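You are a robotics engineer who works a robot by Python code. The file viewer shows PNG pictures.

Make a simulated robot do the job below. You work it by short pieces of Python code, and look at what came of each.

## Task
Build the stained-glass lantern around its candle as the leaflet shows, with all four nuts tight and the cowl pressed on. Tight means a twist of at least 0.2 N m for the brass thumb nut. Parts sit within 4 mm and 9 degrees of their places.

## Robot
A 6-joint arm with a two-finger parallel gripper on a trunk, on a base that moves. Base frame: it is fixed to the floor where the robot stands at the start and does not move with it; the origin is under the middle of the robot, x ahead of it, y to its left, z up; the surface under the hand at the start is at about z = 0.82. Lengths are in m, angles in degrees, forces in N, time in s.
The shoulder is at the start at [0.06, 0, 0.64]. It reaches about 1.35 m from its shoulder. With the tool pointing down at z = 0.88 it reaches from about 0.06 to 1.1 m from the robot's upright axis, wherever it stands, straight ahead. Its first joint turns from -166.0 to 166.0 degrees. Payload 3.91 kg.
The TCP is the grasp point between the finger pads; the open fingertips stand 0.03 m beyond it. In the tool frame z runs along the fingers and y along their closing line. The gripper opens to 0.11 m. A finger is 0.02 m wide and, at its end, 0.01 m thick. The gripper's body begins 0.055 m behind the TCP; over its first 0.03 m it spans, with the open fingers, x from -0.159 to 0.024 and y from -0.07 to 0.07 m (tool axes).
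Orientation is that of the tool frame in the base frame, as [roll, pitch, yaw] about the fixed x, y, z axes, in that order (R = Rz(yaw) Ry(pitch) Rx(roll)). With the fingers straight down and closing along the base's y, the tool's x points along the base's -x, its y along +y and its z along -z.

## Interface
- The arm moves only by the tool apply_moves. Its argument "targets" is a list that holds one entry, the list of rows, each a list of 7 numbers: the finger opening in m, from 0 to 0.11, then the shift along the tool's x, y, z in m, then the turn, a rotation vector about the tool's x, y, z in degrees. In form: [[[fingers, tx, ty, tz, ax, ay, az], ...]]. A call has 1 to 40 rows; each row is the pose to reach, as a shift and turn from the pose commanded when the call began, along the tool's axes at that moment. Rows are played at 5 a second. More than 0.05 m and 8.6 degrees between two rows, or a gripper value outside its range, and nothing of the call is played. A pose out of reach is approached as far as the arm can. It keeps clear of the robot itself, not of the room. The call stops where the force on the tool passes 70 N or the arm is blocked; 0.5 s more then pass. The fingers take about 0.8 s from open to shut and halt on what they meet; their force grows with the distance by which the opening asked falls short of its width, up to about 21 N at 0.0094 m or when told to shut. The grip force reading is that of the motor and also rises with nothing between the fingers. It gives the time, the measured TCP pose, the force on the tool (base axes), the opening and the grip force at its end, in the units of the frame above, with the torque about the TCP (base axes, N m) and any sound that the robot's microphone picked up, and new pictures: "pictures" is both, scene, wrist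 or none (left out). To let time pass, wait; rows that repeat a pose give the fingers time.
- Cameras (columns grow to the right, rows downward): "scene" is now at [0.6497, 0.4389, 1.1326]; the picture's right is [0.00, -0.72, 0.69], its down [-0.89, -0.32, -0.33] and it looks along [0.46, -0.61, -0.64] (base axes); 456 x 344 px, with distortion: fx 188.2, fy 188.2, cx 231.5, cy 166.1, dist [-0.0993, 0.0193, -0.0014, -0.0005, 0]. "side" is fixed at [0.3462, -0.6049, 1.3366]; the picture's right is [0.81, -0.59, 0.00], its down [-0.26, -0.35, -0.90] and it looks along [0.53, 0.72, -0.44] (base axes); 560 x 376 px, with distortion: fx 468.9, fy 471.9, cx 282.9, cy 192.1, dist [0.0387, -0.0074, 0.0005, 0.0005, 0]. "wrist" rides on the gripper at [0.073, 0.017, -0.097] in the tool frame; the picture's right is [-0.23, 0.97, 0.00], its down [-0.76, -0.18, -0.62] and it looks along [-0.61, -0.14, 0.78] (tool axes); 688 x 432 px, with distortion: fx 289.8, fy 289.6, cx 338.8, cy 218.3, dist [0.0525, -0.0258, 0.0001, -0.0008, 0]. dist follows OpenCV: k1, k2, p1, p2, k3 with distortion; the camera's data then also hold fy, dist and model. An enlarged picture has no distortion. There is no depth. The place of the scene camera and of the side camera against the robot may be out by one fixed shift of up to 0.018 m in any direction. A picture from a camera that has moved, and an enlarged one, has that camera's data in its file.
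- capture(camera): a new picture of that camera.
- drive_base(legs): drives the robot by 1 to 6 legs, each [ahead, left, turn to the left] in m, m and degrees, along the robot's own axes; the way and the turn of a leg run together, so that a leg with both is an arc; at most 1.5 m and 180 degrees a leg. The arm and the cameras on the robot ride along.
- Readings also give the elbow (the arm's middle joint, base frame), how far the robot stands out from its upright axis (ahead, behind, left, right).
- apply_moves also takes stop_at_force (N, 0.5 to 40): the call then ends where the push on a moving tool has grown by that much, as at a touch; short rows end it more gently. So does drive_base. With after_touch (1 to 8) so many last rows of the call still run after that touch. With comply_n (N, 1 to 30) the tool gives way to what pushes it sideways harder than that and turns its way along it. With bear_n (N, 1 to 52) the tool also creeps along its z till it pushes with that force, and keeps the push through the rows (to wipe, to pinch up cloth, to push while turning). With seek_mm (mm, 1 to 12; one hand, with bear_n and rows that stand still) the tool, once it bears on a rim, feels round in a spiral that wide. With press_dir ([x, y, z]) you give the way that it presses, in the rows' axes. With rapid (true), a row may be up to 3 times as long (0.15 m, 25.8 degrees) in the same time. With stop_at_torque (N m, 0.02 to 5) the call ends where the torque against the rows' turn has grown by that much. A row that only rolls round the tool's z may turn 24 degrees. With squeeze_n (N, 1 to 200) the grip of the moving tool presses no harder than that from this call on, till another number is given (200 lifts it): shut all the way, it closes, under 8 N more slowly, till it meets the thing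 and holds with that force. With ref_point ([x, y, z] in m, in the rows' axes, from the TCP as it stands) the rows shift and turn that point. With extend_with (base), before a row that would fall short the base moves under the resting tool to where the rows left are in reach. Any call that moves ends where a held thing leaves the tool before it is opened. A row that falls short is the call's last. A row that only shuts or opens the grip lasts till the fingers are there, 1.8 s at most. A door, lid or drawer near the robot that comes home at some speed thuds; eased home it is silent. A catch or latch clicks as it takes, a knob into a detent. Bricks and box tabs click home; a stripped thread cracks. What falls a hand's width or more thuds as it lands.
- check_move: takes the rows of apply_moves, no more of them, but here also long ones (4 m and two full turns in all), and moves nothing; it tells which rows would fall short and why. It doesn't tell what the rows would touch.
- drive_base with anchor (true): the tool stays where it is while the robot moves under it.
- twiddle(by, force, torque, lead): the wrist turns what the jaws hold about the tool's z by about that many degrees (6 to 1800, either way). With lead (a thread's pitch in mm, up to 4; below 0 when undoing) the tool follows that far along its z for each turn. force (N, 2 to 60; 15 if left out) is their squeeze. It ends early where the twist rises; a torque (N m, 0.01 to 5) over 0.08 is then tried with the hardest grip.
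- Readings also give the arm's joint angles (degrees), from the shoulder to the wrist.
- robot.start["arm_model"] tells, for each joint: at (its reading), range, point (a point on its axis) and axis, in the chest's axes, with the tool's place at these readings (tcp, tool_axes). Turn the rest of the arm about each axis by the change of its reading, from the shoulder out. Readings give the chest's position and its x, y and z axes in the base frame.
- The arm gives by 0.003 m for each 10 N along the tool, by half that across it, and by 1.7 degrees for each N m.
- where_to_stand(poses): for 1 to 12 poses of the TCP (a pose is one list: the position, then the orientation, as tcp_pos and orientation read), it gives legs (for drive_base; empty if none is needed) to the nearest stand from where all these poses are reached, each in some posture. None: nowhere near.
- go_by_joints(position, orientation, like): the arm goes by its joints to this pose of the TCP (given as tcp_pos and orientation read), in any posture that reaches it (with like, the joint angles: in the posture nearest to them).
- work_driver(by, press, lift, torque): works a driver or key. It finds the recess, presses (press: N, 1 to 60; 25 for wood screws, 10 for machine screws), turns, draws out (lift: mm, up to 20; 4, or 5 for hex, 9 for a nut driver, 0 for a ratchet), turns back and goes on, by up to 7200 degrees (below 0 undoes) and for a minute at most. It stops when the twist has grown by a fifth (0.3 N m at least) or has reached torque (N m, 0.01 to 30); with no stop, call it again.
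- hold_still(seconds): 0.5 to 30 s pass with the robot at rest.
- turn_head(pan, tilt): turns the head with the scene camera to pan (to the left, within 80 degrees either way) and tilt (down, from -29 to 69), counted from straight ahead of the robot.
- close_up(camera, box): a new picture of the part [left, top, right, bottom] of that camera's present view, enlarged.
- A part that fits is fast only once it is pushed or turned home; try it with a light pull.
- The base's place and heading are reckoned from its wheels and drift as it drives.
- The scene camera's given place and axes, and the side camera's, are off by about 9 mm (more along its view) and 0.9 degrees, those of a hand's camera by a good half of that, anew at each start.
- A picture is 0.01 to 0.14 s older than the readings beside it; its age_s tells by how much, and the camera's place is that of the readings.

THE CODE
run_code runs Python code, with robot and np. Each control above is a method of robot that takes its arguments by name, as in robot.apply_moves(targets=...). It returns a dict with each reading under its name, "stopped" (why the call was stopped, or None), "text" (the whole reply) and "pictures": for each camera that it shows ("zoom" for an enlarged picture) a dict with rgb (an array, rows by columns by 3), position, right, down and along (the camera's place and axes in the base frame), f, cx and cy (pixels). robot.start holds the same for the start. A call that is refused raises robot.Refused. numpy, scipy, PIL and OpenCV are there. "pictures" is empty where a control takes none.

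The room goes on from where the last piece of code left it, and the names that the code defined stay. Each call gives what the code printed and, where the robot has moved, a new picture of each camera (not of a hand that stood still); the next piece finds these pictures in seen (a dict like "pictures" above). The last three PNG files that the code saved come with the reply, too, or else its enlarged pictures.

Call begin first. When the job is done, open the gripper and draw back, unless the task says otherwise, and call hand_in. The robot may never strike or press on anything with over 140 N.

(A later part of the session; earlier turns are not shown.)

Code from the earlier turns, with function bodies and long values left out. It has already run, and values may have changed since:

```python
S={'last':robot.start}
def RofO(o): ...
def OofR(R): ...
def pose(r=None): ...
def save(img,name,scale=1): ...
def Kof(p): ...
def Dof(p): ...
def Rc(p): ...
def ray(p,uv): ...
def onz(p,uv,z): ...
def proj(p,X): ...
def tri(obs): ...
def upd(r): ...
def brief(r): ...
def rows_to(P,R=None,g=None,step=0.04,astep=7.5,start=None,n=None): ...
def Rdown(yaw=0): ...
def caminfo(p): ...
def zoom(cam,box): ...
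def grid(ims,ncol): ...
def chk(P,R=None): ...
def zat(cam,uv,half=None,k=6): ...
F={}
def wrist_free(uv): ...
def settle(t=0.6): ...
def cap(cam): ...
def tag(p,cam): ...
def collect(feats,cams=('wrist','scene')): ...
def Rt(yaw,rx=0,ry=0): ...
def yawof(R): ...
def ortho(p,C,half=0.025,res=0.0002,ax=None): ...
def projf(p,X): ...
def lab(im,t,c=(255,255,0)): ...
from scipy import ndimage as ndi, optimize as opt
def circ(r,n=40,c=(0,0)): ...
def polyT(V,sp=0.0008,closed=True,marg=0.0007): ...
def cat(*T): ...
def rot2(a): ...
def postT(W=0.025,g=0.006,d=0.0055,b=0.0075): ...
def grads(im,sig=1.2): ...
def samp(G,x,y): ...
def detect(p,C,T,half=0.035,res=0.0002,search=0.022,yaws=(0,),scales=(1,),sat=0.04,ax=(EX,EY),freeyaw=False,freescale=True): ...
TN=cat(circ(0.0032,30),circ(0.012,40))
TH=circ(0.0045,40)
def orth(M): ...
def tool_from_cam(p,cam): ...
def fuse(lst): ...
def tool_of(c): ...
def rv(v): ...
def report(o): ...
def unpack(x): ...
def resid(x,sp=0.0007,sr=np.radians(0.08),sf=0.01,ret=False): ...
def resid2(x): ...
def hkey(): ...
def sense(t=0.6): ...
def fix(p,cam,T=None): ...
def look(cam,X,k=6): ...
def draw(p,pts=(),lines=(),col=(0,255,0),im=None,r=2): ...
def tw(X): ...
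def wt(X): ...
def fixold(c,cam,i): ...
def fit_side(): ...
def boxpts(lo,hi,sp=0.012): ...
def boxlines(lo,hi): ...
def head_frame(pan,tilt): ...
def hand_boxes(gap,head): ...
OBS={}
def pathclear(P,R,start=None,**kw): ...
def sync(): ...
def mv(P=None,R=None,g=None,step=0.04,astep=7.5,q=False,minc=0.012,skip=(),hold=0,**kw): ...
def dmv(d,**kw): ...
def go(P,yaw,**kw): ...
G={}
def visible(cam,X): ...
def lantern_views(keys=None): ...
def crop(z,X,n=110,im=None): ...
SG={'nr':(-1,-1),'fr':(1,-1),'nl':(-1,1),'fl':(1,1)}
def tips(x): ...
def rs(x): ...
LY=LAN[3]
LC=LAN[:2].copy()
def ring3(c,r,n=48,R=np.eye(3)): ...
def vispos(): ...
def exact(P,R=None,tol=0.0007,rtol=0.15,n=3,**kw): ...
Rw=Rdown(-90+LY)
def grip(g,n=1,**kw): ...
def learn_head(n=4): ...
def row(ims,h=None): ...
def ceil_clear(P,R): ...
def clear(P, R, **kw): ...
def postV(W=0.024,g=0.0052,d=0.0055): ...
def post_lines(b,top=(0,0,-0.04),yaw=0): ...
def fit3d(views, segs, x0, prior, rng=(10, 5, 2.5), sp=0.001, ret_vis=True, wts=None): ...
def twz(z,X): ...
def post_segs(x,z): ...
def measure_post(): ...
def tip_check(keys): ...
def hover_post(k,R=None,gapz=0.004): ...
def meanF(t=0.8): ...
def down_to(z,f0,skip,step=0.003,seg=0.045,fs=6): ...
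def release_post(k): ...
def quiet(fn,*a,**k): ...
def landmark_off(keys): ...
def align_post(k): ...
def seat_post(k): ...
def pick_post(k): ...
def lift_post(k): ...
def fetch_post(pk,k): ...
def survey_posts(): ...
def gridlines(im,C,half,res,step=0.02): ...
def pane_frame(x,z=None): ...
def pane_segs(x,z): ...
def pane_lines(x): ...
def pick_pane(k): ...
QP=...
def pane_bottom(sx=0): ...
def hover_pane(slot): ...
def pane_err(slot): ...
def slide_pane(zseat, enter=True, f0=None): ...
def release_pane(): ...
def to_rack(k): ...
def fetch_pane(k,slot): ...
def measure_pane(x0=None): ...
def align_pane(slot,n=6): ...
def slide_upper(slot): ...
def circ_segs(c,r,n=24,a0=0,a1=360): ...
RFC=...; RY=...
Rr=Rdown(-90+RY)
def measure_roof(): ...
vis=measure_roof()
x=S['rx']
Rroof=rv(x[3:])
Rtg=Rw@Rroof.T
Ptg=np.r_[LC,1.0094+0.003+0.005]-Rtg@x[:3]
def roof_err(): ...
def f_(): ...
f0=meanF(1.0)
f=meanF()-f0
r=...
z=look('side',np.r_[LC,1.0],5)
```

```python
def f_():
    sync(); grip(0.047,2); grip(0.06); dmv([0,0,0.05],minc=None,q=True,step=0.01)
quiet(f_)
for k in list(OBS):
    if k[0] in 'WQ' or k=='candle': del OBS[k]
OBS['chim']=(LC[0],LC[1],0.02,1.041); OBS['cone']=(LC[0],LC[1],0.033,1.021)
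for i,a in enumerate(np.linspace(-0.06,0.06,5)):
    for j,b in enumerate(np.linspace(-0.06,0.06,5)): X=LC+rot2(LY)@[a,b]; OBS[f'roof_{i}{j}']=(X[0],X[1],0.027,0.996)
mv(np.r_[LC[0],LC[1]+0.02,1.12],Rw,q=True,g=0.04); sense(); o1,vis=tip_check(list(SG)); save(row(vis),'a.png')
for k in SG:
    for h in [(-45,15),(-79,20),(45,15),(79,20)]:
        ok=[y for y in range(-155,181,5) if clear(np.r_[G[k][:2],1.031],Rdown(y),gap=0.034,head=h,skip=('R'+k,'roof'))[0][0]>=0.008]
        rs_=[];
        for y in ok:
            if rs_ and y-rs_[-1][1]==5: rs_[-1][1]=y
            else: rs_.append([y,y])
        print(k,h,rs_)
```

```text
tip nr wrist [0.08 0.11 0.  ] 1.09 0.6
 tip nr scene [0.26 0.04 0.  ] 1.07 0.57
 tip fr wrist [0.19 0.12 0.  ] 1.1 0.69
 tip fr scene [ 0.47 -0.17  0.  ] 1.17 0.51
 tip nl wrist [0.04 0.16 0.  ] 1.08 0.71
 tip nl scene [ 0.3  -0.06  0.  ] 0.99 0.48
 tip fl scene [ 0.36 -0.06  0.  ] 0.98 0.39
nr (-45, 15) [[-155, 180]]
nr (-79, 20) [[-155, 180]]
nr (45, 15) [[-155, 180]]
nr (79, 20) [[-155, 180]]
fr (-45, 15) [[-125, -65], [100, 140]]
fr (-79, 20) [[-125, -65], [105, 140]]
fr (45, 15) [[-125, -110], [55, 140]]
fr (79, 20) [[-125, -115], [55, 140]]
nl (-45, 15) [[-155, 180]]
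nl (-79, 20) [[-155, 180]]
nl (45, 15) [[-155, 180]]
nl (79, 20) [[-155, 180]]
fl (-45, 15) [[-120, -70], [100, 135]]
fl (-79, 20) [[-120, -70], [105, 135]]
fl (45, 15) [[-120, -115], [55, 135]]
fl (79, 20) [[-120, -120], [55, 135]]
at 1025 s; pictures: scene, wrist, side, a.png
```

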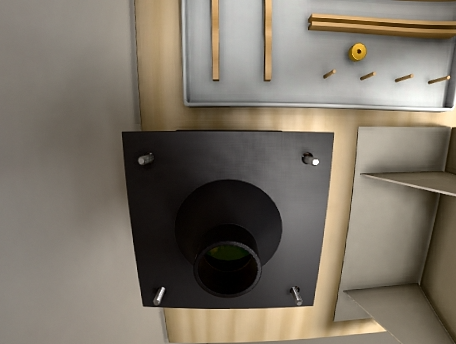

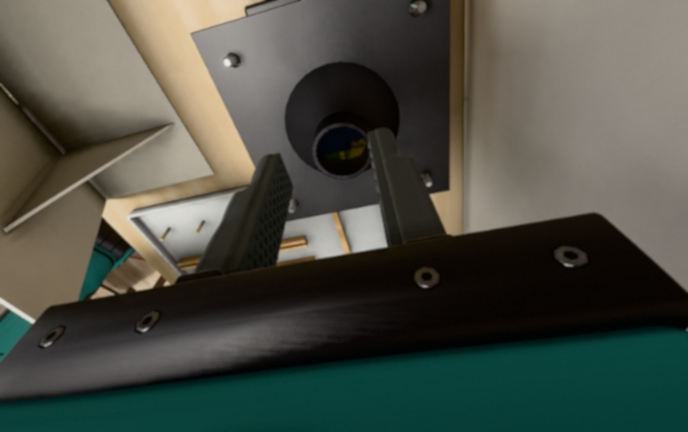

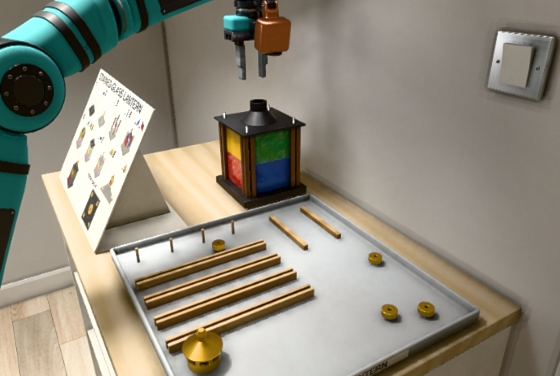

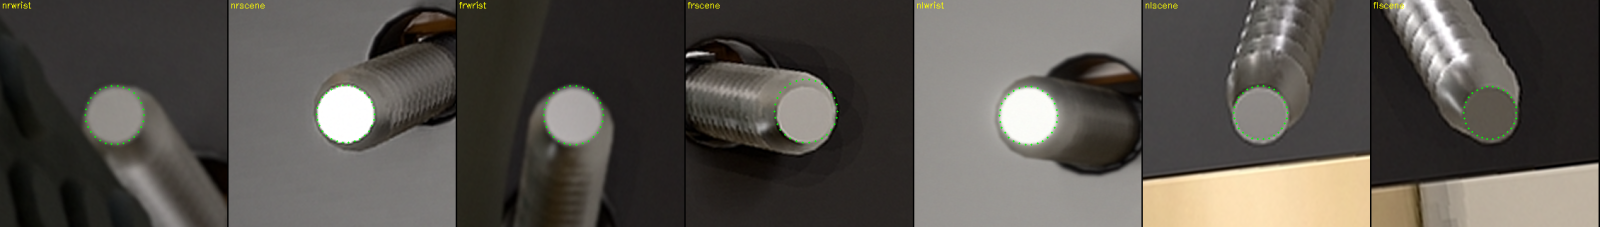

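```python
def pick_nut(k):
    X=F[k]
    mv([0.82,0.08,1.10],Rw,q=True,g=0.04); mv([X[0],X[1],1.06],Rw,q=True); mv([X[0],X[1],0.90],Rw,q=True,minc=0.008)
    sense(); z=look('wrist',X,5); d=detect(z,X,TN,half=0.02,res=0.0001,search=0.004,scales=(1.0,1.03),sat=0.02); print('nut seen-known',((d['X']-X)*1000).round(2),round(d['score'],2))
    exact([X[0],X[1],0.885],Rw,tol=0.0007,n=2,minc=0.004)
    r=mv([X[0],X[1],0.8608],Rw,minc=0.003,stop_at_force=4,q=True)
    if r['stopped']: return r['stopped']
    exact([X[0],X[1],0.8608],Rw,tol=0.0006,n=2,minc=0.003)
    S['nut0']=wt(X); print('nut top in tool',S['nut0'])
    grip(0.03); r=grip(0.0,2); print('gap',r['finger_gap'],r['mean force'])
    r=dmv([0,0,0.03],minc=None,step=0.01,q=True)
    S['held']=((-0.013,-0.013,0.02),(0.013,0.013,0.036))
    mv([X[0],X[1],1.0],q=True,minc=0.008)
def measure_nut():
    P,R=sense(); c=S['nut0']*[1,0,1]; X=tw(c); z=look('wrist',X,6)
    TNp=cat(circ(0.0032,40),(lambda T:(T[0][np.abs(T[1][:,0])>0.45],T[1][np.abs(T[1][:,0])>0.45]))(circ(0.0122,60)))
    d=detect(z,X,TNp,half=0.018,res=0.0001,search=0.003,scales=(0.98,1,1.02),ax=(R[:,0],R[:,1]),sat=0.02)
    S['nt']=wt(d['X']); print('nut top in tool mm',(S['nt']*1000).round(2),round(d['scale'],3),round(d['score'],2))
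    zd=look('side',X,6)
    save(row([z['rgb'],d['vis'],draw(zd,lines=[tw(ring3(S['nt'],0.0122)),tw(ring3(S['nt']+[0,0,0.014],0.007))])]),'b.png')
st=quiet(pick_nut,'N4'); print(st)
if not st: measure_nut()
```

```text
nut seen-known [0.21 0.48 0.  ] 0.4
at [0.7059 0.0798 0.8855] err mm [ 0.6 -1.   0.5] deg [ 0.1  -0.14  0.18]
at [0.7049 0.0808 0.8607] err mm [-0.3  0.1 -0.1] deg [ 0.12 -0.03 -0.32]
nut top in tool [-0.0001  0.0003  0.021 ]
gap 0.0248 [-0.27, -0.05, -0.01]
None
nut top in tool mm [ 0.03 -0.13 21.01] 1.033 0.37
at 1043 s; pictures: scene, wrist, side, b.png
```

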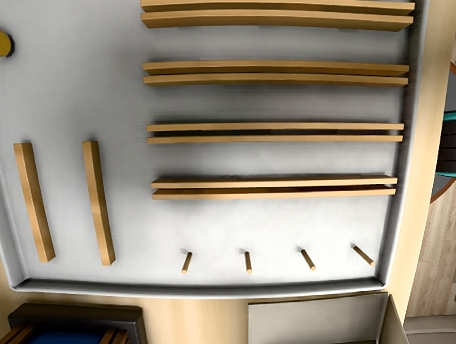

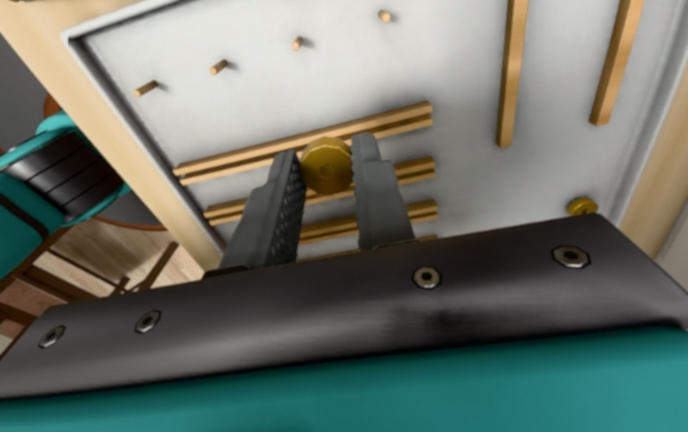

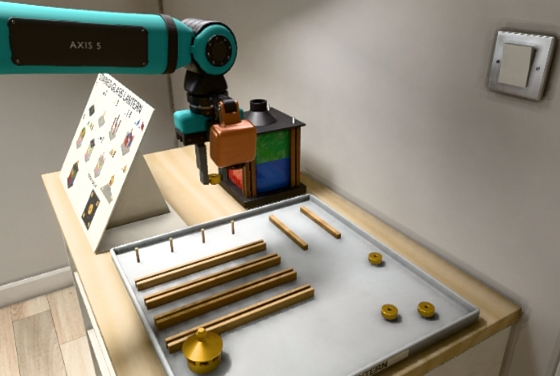

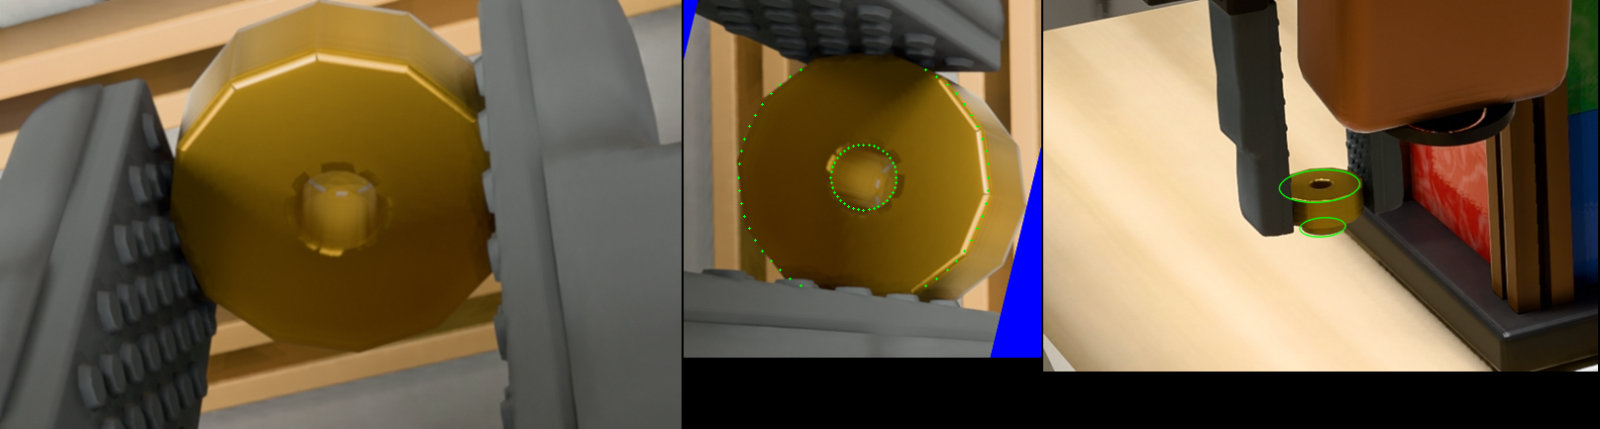

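```python
R83=Rdown(90+LY)
def nut_bottom(): return S['nt']+[0,0,0.014]
def hover_nut(k,yaw=90+LY):
    R=Rdown(yaw)
    mv([0.80,0.05,1.09],Rw,q=True); go([0.80,0.05,1.10],yaw,q=True)
    P=G[k]+[0,0,0.004]-R@nut_bottom()
    mv([0.86,0.15,1.10],R,q=True); mv(np.r_[P[:2],1.10],R,q=True,minc=0.008)
    exact(np.r_[P[:2],1.075],R,n=1,minc=0.006)
    exact(P,R,n=2,minc=0.002,skip=('R'+k,),step=0.008)
    align_nut(k)
def align_nut(k,n=5):
    for i in range(n):
        sense(); off=landmark_off([j for j in SG if j!=k and j not in S.get('done',[])]); d=G[k]+off-tw(nut_bottom())
        print('needs mm',(d*1000).round(2)); d[2]=0
        if np.hypot(*d[:2])<0.0005 or i==n-1: break
        dmv(d*(1 if i==0 else 0.7),minc=None,q=True)
    save(look('side',G[k],6)['rgb'],'a.png',1.5)
quiet(hover_nut,'nr')
S['held']=None
f0=meanF(1.0); m0=np.array(S['last']['moment'])
r=dmv([0,0,-0.009],step=0.0006,minc=None,stop_at_force=3,q=True); print(meanF()-f0); sense(); print('bottom-tip',(tw(nut_bottom())-G['nr'])*1000)
save(row([look('side',G['nr'],6)['rgb'],look('wrist',tw(S['nt']),6)['rgb']]),'b.png')
```

```text
at [0.8639 0.214  1.0749] err mm [-0.4  0.6 -0.1] deg [ 0.1  -0.16  0.09]
at [0.8648 0.214  1.0486] err mm [0.4 0.6 0.1] deg [-0.03  0.03  0.07]
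 tip fr wrist [ 0.34 -0.23  0.  ] 1.07 0.57
 tip nl scene [ 0.24 -0.03  0.  ] 1.04 0.54
needs mm [-0.13 -0.71 -4.12]
 tip fr wrist [-0.12 -0.59  0.  ] 1.07 0.59
 tip nl scene [-0.36 -0.34  0.  ] 1.05 0.41
needs mm [-0.64  1.02 -4.69]
 tip fr wrist [-0.01  0.08  0.  ] 1.07 0.58
 tip nl scene [0.24 0.14 0.  ] 1.04 0.65
needs mm [-0.02 -0.12 -4.67]
[ 0.14 -0.03  0.19]
bottom-tip [ 0.5567 -0.3002 -4.2152]
at 1068 s; pictures: scene, wrist, side, a.png, b.png
```

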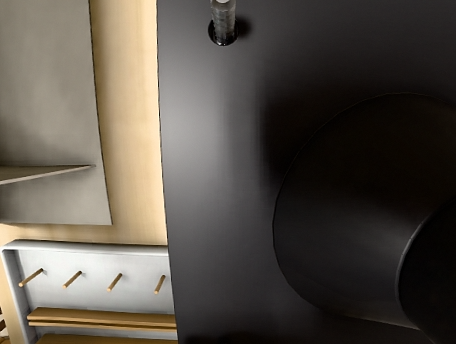

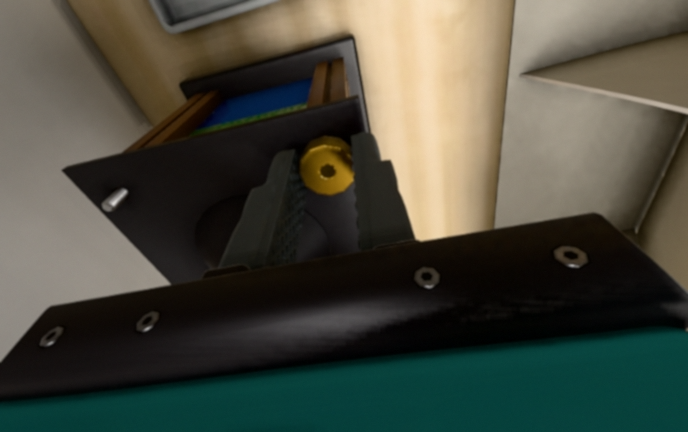

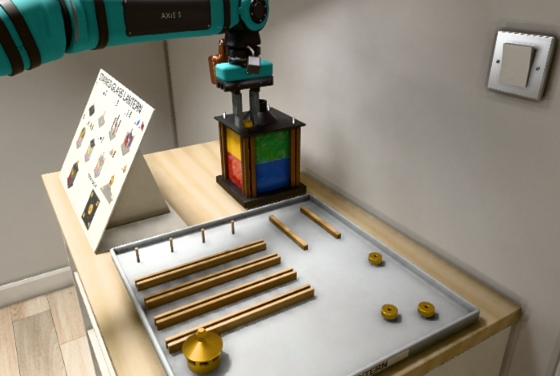

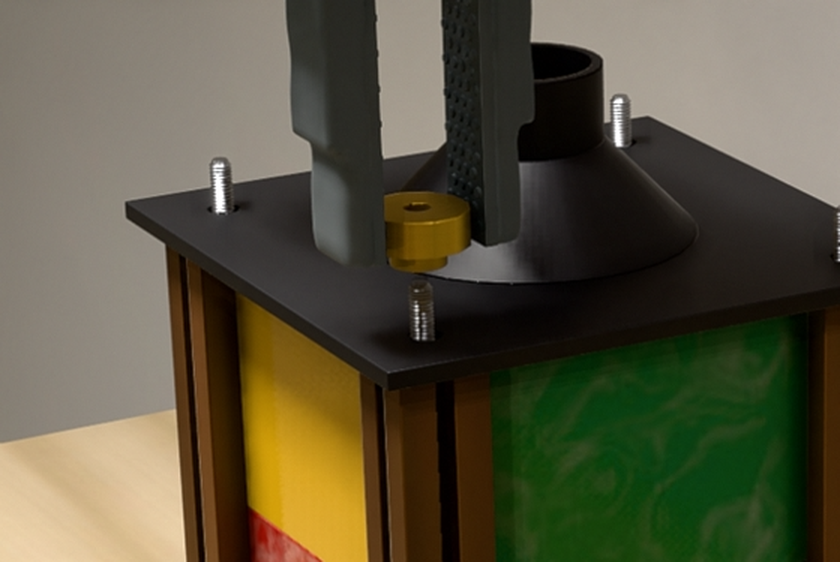

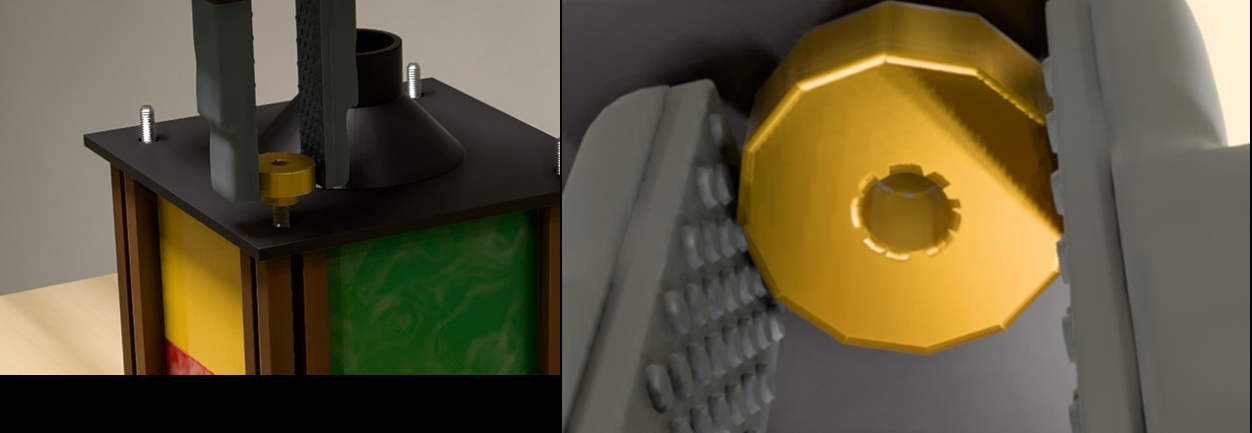

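```python
r=dmv([0,0,-0.006],step=0.0004,minc=None,stop_at_force=3,q=True); print(meanF()-f0); sense(); print('bottom-tip',(tw(nut_bottom())-G['nr'])*1000)
save(row([look('side',G['nr'],6)['rgb'],look('wrist',tw(S['nt']),6)['rgb']]),'b.png')
```

```text
clock:1070.3 | tcp_pos:[0.8647, 0.2139, 1.0361] | orientation:[179.9, 0.0, -96.7] | wrist_force:[-1.5, 0.5, -2.5] | moment:[-0.05, 0.03, -0.05] | finger_gap:0.0248 | grasp_force:21.3 | stopped: stopped in row 10: the force on the tool changed by as much as was asked; the commanded pose now lies on the row's line, as far along as the tool got
   > joints allow a turn about the tool's z of: [240.0, -100.0]
   > stops so far: 1
   > stopped in row 10: the force on the tool changed by as much as was asked; the commanded pose now lies on the row's line, as far along as the tool got
[-1.71 -0.15 -1.56]
bottom-tip [-0.0041 -0.1569 -8.907 ]
at 1072 s; pictures: scene, wrist, side, b.png
```

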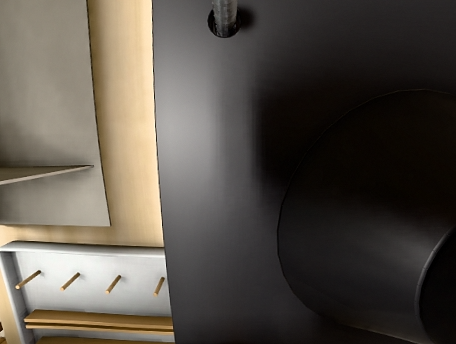

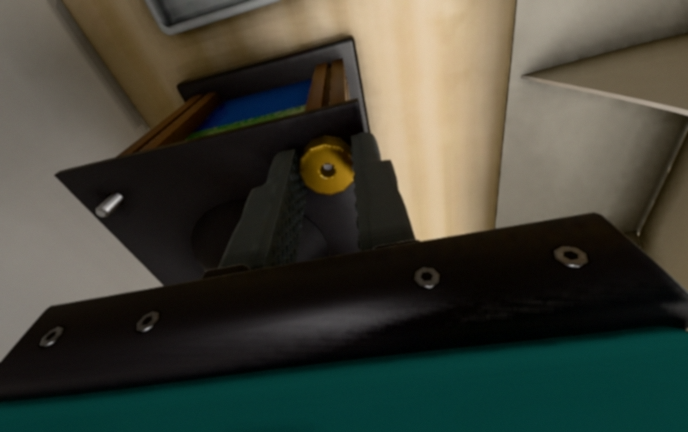

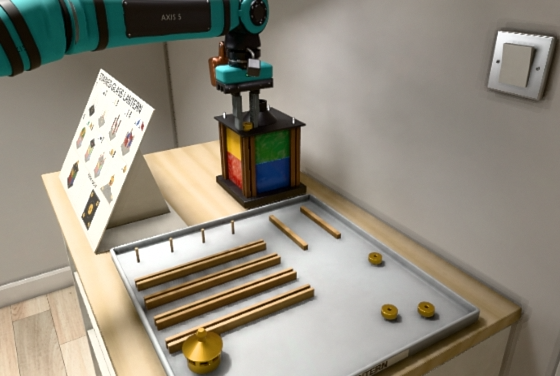

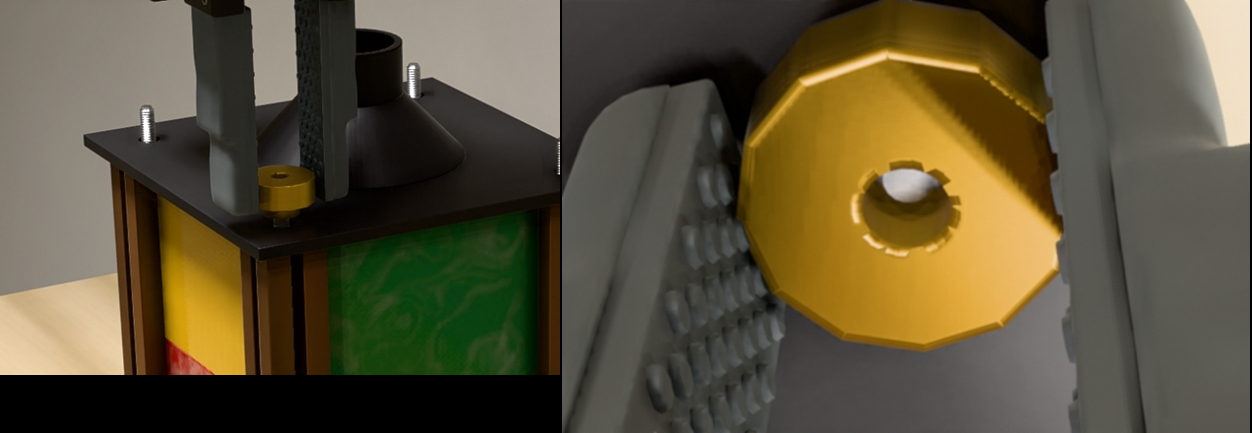

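```python
def roll(deg,dz=0,g=None,st=12,hold=0,**kw):
    g=S['grip'] if g is None else g; S['grip']=g
    n=max(1,int(np.ceil(abs(deg)/st)))
    rows=[[g,0,0,dz*i/n,0,0,deg*i/n] for i in range(1,n+1)]; rows+=[rows[-1]]*hold
    r=upd(robot.apply_moves(targets=[rows],**kw))
    P,R=S['C']
    S['C']=pose(r) if r['stopped'] or 'bear_n' in kw else (P+R[:,2]*dz,R@rv([0,0,np.radians(deg)]))
    S['yaw']=yawof(S['C'][1]); return r
def state(t=0.8):
    r=settle(t); print('yaw',round(yawof(pose()[1]),1),'pos',r['tcp_pos'],'F',(np.array(r['mean force'])-f0).round(2),'M',r['moment'],'gap',r['finger_gap'],[l for l in r['text'].split('\n') if 'sound' in l or 'heard' in l]); return r
sync(); dmv([-0.0003,0,-0.001],minc=None,q=True); state()
for i in range(3):
    r=roll(60,0.00017,stop_at_torque=0.15); brief(r) if r['stopped'] else None; state()
    if r['stopped']: break
sense(); save(row([look('side',G['nr'],6)['rgb'],look('wrist',tw(S['nt']),6)['rgb']]),'b.png')
```

```text
yaw 83.3 pos [0.8646, 0.2139, 1.0361] F [0.09 0.54 1.34] M [0.04, 0.05, -0.01] gap 0.0248 []
yaw 23.0 pos [0.8647, 0.2139, 1.0359] F [-4.85 -1.18  1.74] M [-0.08, 0.09, 0.02] gap 0.0248 []
yaw -36.7 pos [0.8645, 0.214, 1.0357] F [ 1.77 -0.91  1.34] M [-0.01, -0.05, -0.01] gap 0.0248 []
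yaw -96.8 pos [0.8646, 0.214, 1.0356] F [-0.44 -1.62  3.94] M [-0.07, -0.08, 0.01] gap 0.0248 []
at 1081 s; pictures: scene, wrist, side, b.png
```

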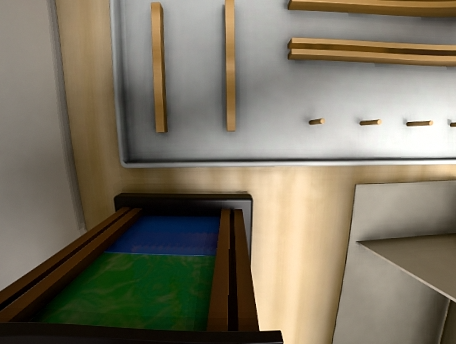

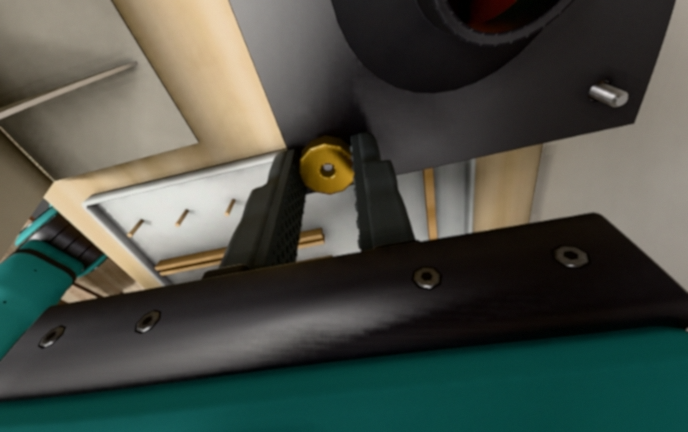

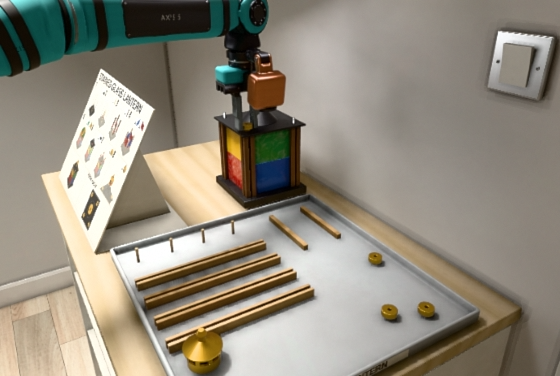

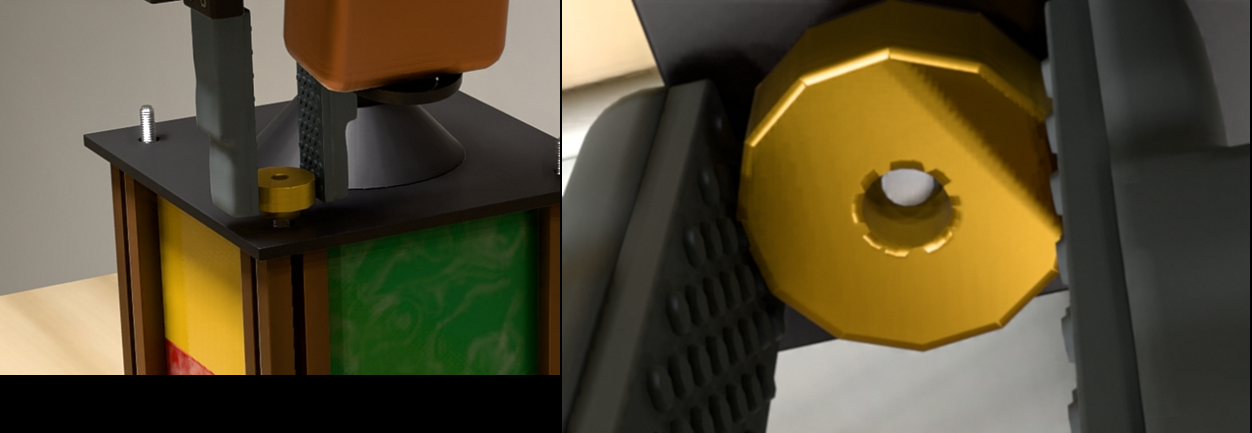

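```python
print(min(clear(np.r_[G['nr'][:2],1.031],Rdown(y),gap=0.034,skip=('Rnr','roof'))[0] for y in range(-160,185,10)))
t=S['last']['clock']
r=upd(robot.twiddle(by=360,force=15,torque=0.3,lead=1.0)); print(r['text']); print(r['clock']-t)
S['grip']=r['finger_gap']; sync(); S['yaw']=yawof(S['C'][1]); print(S['yaw'])
save(row([look('side',G['nr'],6)['rgb'],look('wrist',tw(S['nt']),6)['rgb']]),'b.png')
```

```text
(0.01, 'chim', 'head')
clock: 1105.6
tcp_pos: [0.8642, 0.2124, 1.0347]
orientation: [179.6, 0.2, 83.1]
wrist_force: [0.4, 0.7, 0.6]
mean force: [-0.2, -0.02, -0.23]
moment: [0.02, -0.02, 0.03]
finger_gap: 0.0387
grasp_force: 0.0
joint angles: [-12.7, 9.9, 0.0, 82.1, -0.3, 87.5, 109.6]
elbow: [0.3232, 0.0933, 1.213]
robot x, y, heading: [0.1223, 0.0573, 0.2]
stands out: [0.803, 0.305, 0.305, 0.305]
chest position: [0.1823, 0.0597, 0.6396]
chest axes: [[1.0, 0.0009, -0.0038], [-0.0009, 1.0, -0.0006], [0.0038, 0.0006, 1.0]]
head pan, tilt: [0.0, 10.1]
stops so far: 1
fingers rolled: 360.0
strokes: 3
24.399999999999864
-96.84790403003913
at 1106 s; pictures: scene, wrist, side, b.png
```

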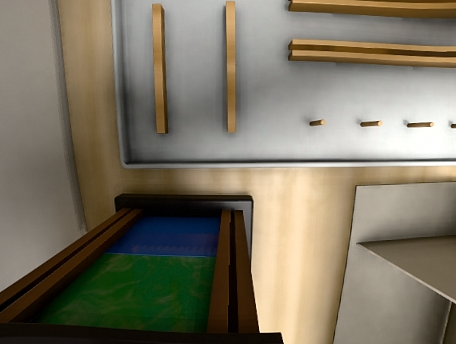

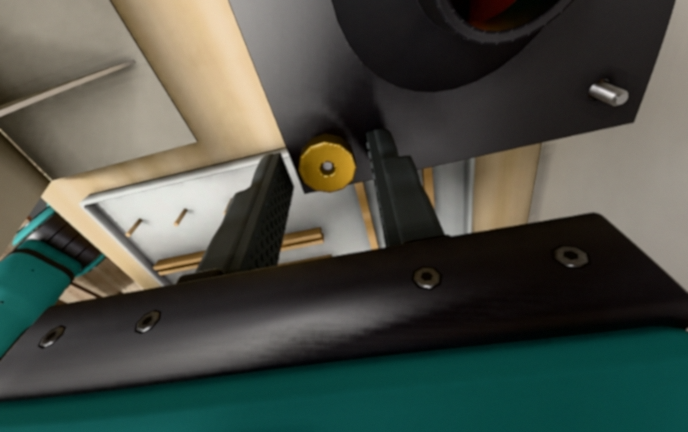

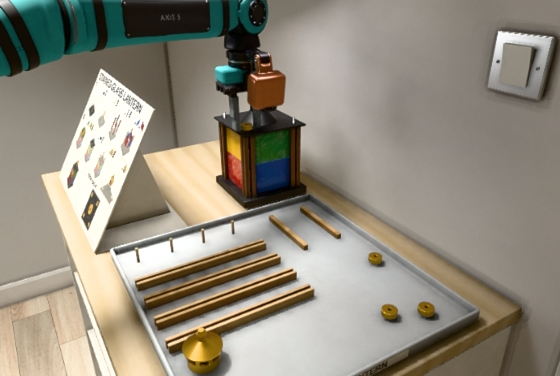

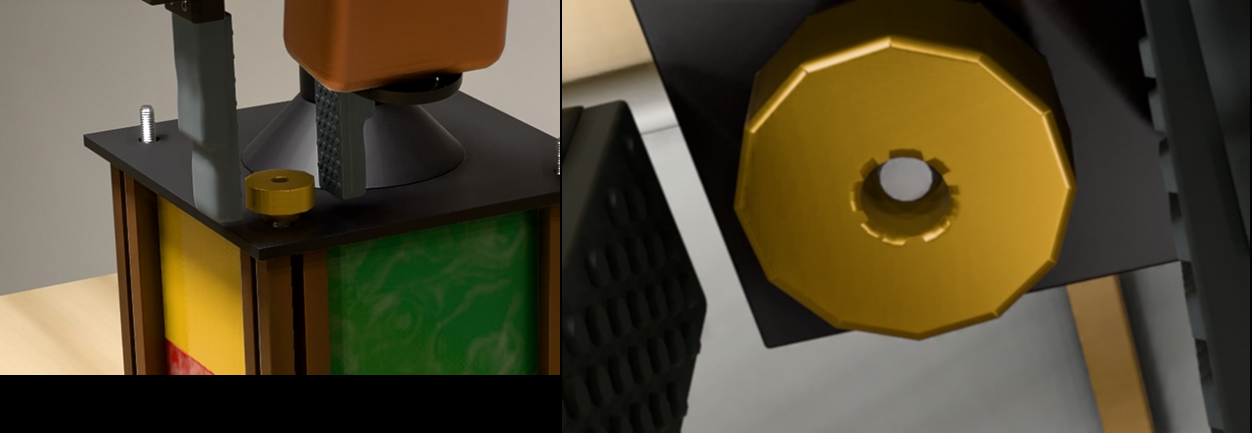

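```python
def nut_pose(k,zguess):
    # the nut's top seen by the wrist camera; its height comes from the place of its centre, which is on the rod
    X=np.r_[G[k][:2],zguess]; z=look('wrist',X,6)
    d=detect(z,X,cat(circ(0.0034,30),circ(0.0124,60)),half=0.018,res=0.0001,search=0.003,scales=(0.98,1,1.02),sat=0.02)
    return d,z
def centre_on(k,zg,n=3):
    for i in range(n):
        sense(); d,z=nut_pose(k,zg); e=d['X']-tw([0,0,0.021]); print('nut - hand mm',(e*1000).round(2),round(d['scale'],3),round(d['score'],2)); e[2]=0
        if np.hypot(*e[:2])<0.0005 or i==n-1: break
        dmv(e*0.8,minc=None,q=True)
centre_on('nr',1.0136)
r=upd(robot.twiddle(by=1500,force=15,torque=0.3,lead=1.0)); brief(r)
S['grip']=r['finger_gap']; sync(); S['yaw']=yawof(S['C'][1]); print(S['yaw'])
save(row([look('side',G['nr'],6)['rgb'],look('wrist',tw(S['nt']),6)['rgb']]),'b.png')
```

```text
nut - hand mm [-0.03  0.94 -0.65] 1.012 0.39
nut - hand mm [ 0.   -0.23  0.13] 1.009 0.38
clock:1170.5 | tcp_pos:[0.8643, 0.2137, 1.0308] | orientation:[179.1, 0.4, 78.2] | wrist_force:[0.7, 1.3, 1.1] | moment:[-0.01, 0.0, 0.01] | finger_gap:0.0394 | grasp_force:0.0 | stopped: it turns too hard, or the strokes slip, at about 0.26 N m
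   > mean force: [0.18, 0.24, 0.08]
   > stops so far: 1
   > fingers rolled: 900.0
   > strokes: 7
   > stopped: it turns too hard, or the strokes slip, at about 0.26 N m
-101.76947691073605
at 1171 s; pictures: scene, wrist, side, b.png
```

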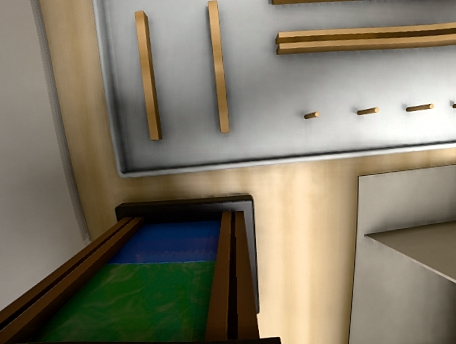

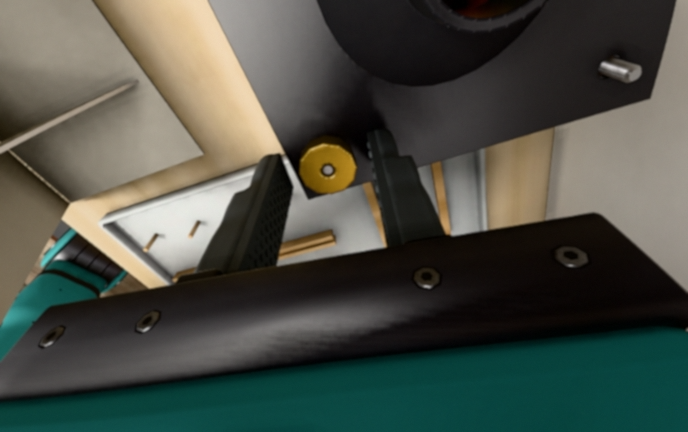

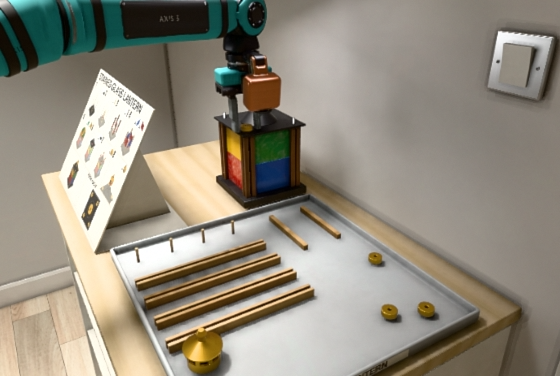

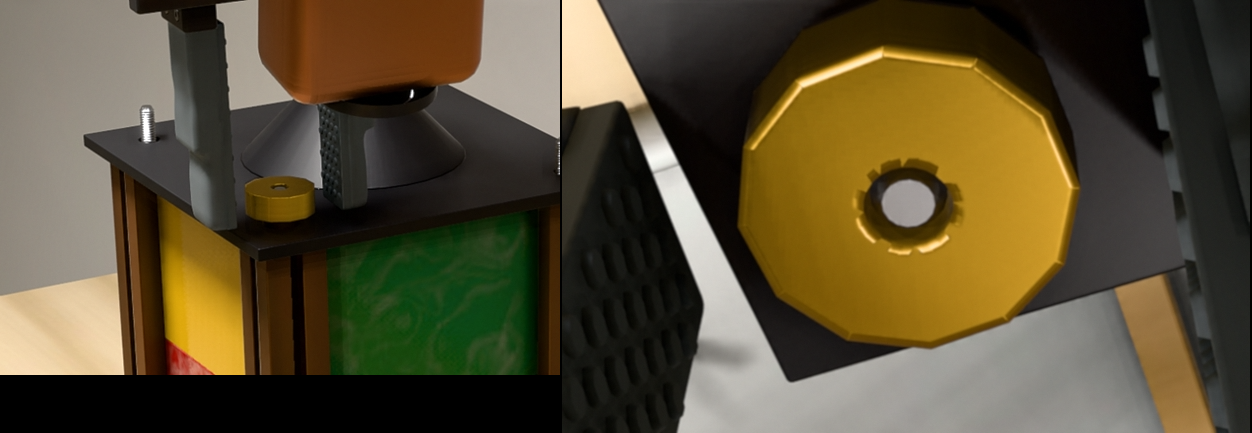

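```python
def Mz(n=3):
    v=[settle(0.5)['moment'][2] for i in range(n)]; return float(np.mean(v))
def facet(k,zg):
    # direction (mod 30 deg) of the nut's flats, in the base frame
    d,z=nut_pose(k,zg); a=np.radians(np.arange(12)*30+15); T=polyT(np.c_[np.cos(a),np.sin(a)]*0.01285,sp=0.0006,marg=0.0005)
    d2=detect(z,d['X'],T,half=0.018,res=0.0001,search=0.0006,yaws=tuple(range(0,30,2)),scales=(0.985,1,1.015),sat=0.02,freeyaw=True)
    return d2['yaw']%30,d2
def square_on(k,yaw,z):
    exact(np.r_[G[k][:2],z],Rdown(yaw),n=2,minc=None,tol=0.0006,rtol=0.3); S['yaw']=yaw
quiet(square_on,'nr',-90,1.0308); centre_on('nr',1.0103)
a0,d2=facet('nr',1.0103); print('flats at',a0,d2['score'],d2['scale']); v0=d2['vis']
print('free Mz',Mz())
quiet(grip,0.0,2); print('gap',S['last']['finger_gap'],'Mz',Mz())
for i in range(10):
    roll(1.5); m=Mz(); print(i,'yaw',round(yawof(pose()[1]),1),'Mz',round(m,3),'F',S['last']['mean force'],'gap',S['last']['finger_gap'])
    if abs(m)>0.31: break
quiet(grip,0.036,2); sense(); a1,d2=facet('nr',1.0103); print('flats at',a1,d2['score']); save(row([v0,d2['vis']]),'b.png')
```

```text
at [0.864  0.2129 1.0318] err mm [-0.4 -0.5  1. ] deg [0.08 0.09 0.13]
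nut - hand mm [ 0.01  0.32 -0.51] 1.019 0.39
flats at 26.433080832588526 0.5000340938568115 0.9969535704193827
free Mz -0.01
gap 0.0244 Mz -0.03333333333333333
0 yaw -91.6 Mz -0.01 F [-0.2, 0.66, 0.75] gap 0.0246
1 yaw -93.0 Mz -0.023 F [-0.27, 0.4, 1.0] gap 0.0242
2 yaw -94.5 Mz -0.007 F [0.1, 0.15, 1.18] gap 0.0241
3 yaw -96.0 Mz -0.07 F [0.1, -0.85, 1.12] gap 0.0239
4 yaw -97.8 Mz -0.06 F [0.36, -0.2, 1.4] gap 0.0235
5 yaw -98.9 Mz 0.047 F [-0.73, -2.46, 0.25] gap 0.0235
6 yaw -100.3 Mz 0.087 F [-5.02, -2.14, -0.22] gap 0.0235
7 yaw -101.7 Mz 0.07 F [-3.66, 0.74, 0.54] gap 0.0235
8 yaw -103.2 Mz 0.07 F [-0.06, 0.72, 0.93] gap 0.0235
9 yaw -105.0 Mz 0.09 F [0.53, 0.12, 0.42] gap 0.0235
flats at 22.542870715418086 0.5035861134529114
at 1202 s; pictures: scene, wrist, side, b.png
```

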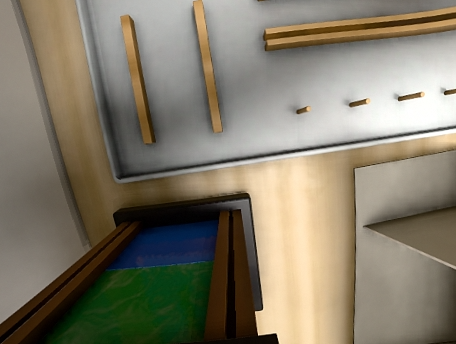

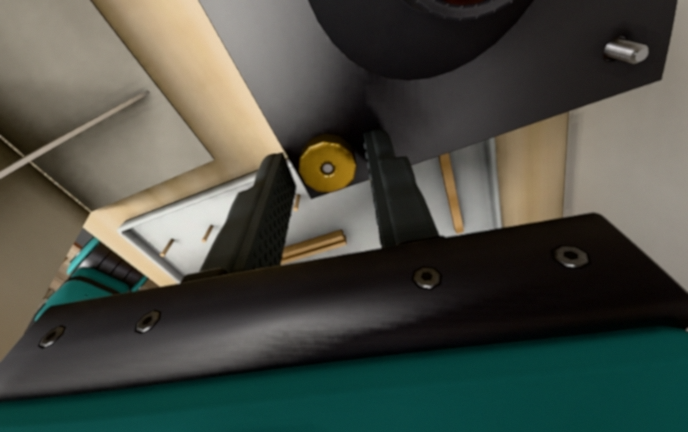

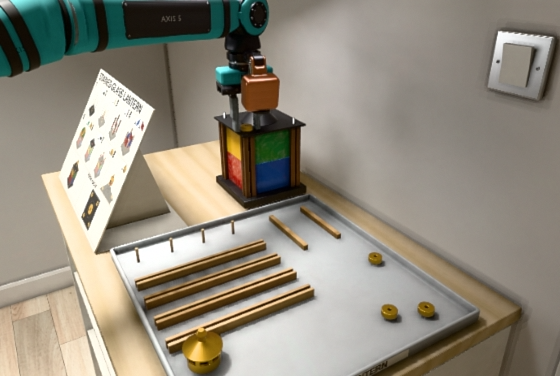

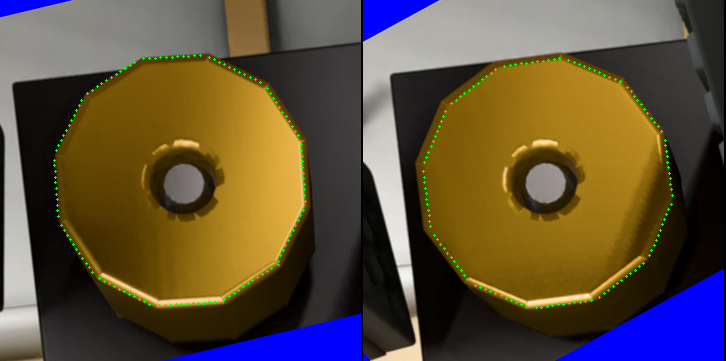

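```python
def facet(k,zg):
    d,z=nut_pose(k,zg); a=np.radians(np.arange(12)*30+15); T=polyT(np.c_[np.cos(a),np.sin(a)]*0.01285,sp=0.0006,marg=0.0005)
    d2=detect(z,d['X'],T,half=0.018,res=0.0001,search=0.0006,yaws=tuple(range(0,30,2)),scales=(0.99,1,1.01),sat=0.02,freeyaw=True,freescale=False)
    return d2['yaw']%30,d2
a1,d2=facet('nr',1.0103); v0=d2['vis']; print(a1)
yw=a1-60; roll(yawof(S['C'][1])-yw,st=20); quiet(square_on,'nr',yw,1.0305); centre_on('nr',1.0103)
quiet(grip,0.0,2); print('gap',S['last']['finger_gap'],'Mz',Mz())
for i in range(3):
    r=roll(20,st=2.5,stop_at_torque=0.3); print('yaw',round(yawof(pose()[1]),1),'M',r['moment'],'gap',r['finger_gap'],r['stopped'],[l for l in r['text'].split('\n')[15:]]); print('  then',[settle(0.5)['moment'][2] for j in range(3)])
    if r['stopped']: break
y1=yawof(pose()[1]); quiet(grip,0.036,2); sense(); a2,d2=facet('nr',1.0103); print('hand turned',yw-y1,'flats moved (mod 30)',(a1-a2)%30); save(row([v0,d2['vis']]),'b.png')
```

```text
22.581473610786254
at [0.8637 0.214  1.0301] err mm [-0.7  0.7 -0.4] deg [ 0.11 -0.05  0.02]
nut - hand mm [-0.12 -0.22  1.21] 1.017 0.4
gap 0.0251 Mz 0.0
yaw -57.3 M [-0.03, 0.01, 0.04] gap 0.0234 None ['stops so far: 1']
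  then [-0.02, -0.07, -0.07]
yaw -77.1 M [0.02, -0.02, 0.23] gap 0.0235 None ['stops so far: 1']
  then [0.1, 0.11, 0.07]
yaw -96.9 M [0.04, -0.03, 0.24] gap 0.0235 None ['stops so far: 1']
  then [0.11, 0.06, 0.12]
hand turned 59.78147361078626 flats moved (mod 30) 6.191797234883296
at 1223 s; pictures: scene, wrist, side, b.png
```

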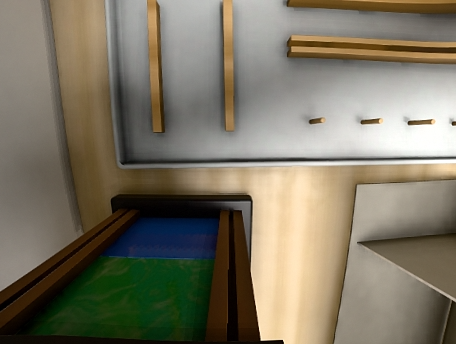

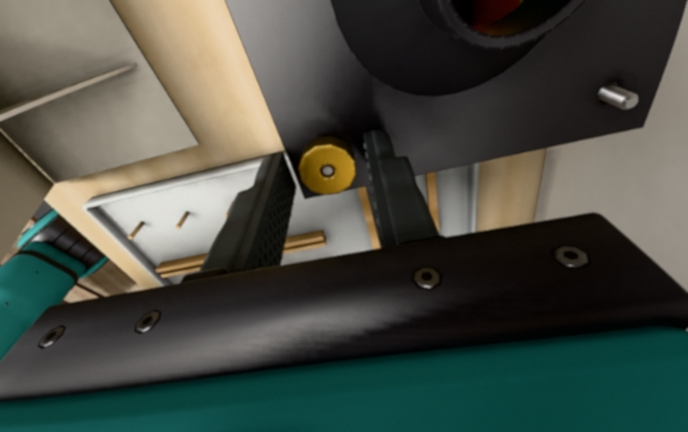

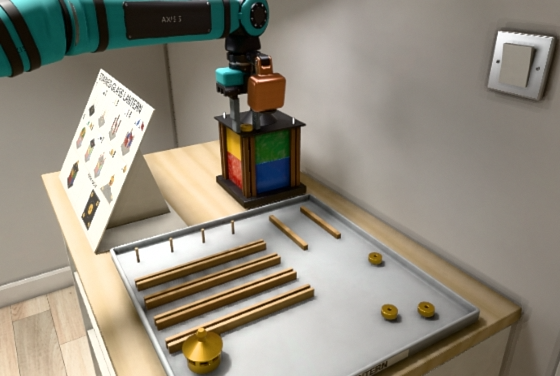

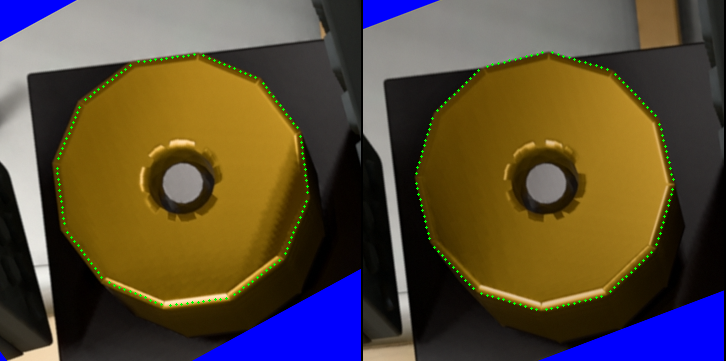

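```python
yw=y1+90-2; roll(yawof(S['C'][1])-yw,st=20); quiet(square_on,'nr',yw,1.0303); centre_on('nr',1.0103)
a1,d2=facet('nr',1.0103); v0=d2['vis']
quiet(grip,0.0,2); print('gap',S['last']['finger_gap'],'Mz',Mz())
for i in range(4):
    r=roll(20,st=2.5,stop_at_torque=0.32 if i==0 else 0.24); print('yaw',round(yawof(pose()[1]),1),'M',r['moment'],'gap',r['finger_gap'],r['stopped'],[l for l in r['text'].split('\n')[15:]]); print('  then',[settle(0.5)['moment'][2] for j in range(3)])
    if r['stopped'] or r['finger_gap']>0.0242: break
y1=yawof(pose()[1]); quiet(grip,0.036,2); sense(); a2,d2=facet('nr',1.0103); print('hand turned',yw-y1,'flats moved (mod 30)',(a1-a2)%30); save(row([v0,d2['vis']]),'b.png')
```

```text
at [0.8644 0.2136 1.0302] err mm [-0.   0.3 -0.1] deg [-0.14  0.23  0.09]
nut - hand mm [-0.41 -0.02  1.16] 1.016 0.43
gap 0.0236 Mz 0.07666666666666666
yaw -28.5 M [0.05, -0.06, 0.25] gap 0.0238 None ['stops so far: 1']
  then [0.1, 0.08, 0.1]
yaw -48.9 M [0.04, 0.01, 0.14] gap 0.0248 None ['stops so far: 1']
  then [0.11, 0.04, 0.09]
hand turned 39.80000000000002 flats moved (mod 30) 20.930975776312216
at 1238 s; pictures: scene, wrist, side, b.png
```

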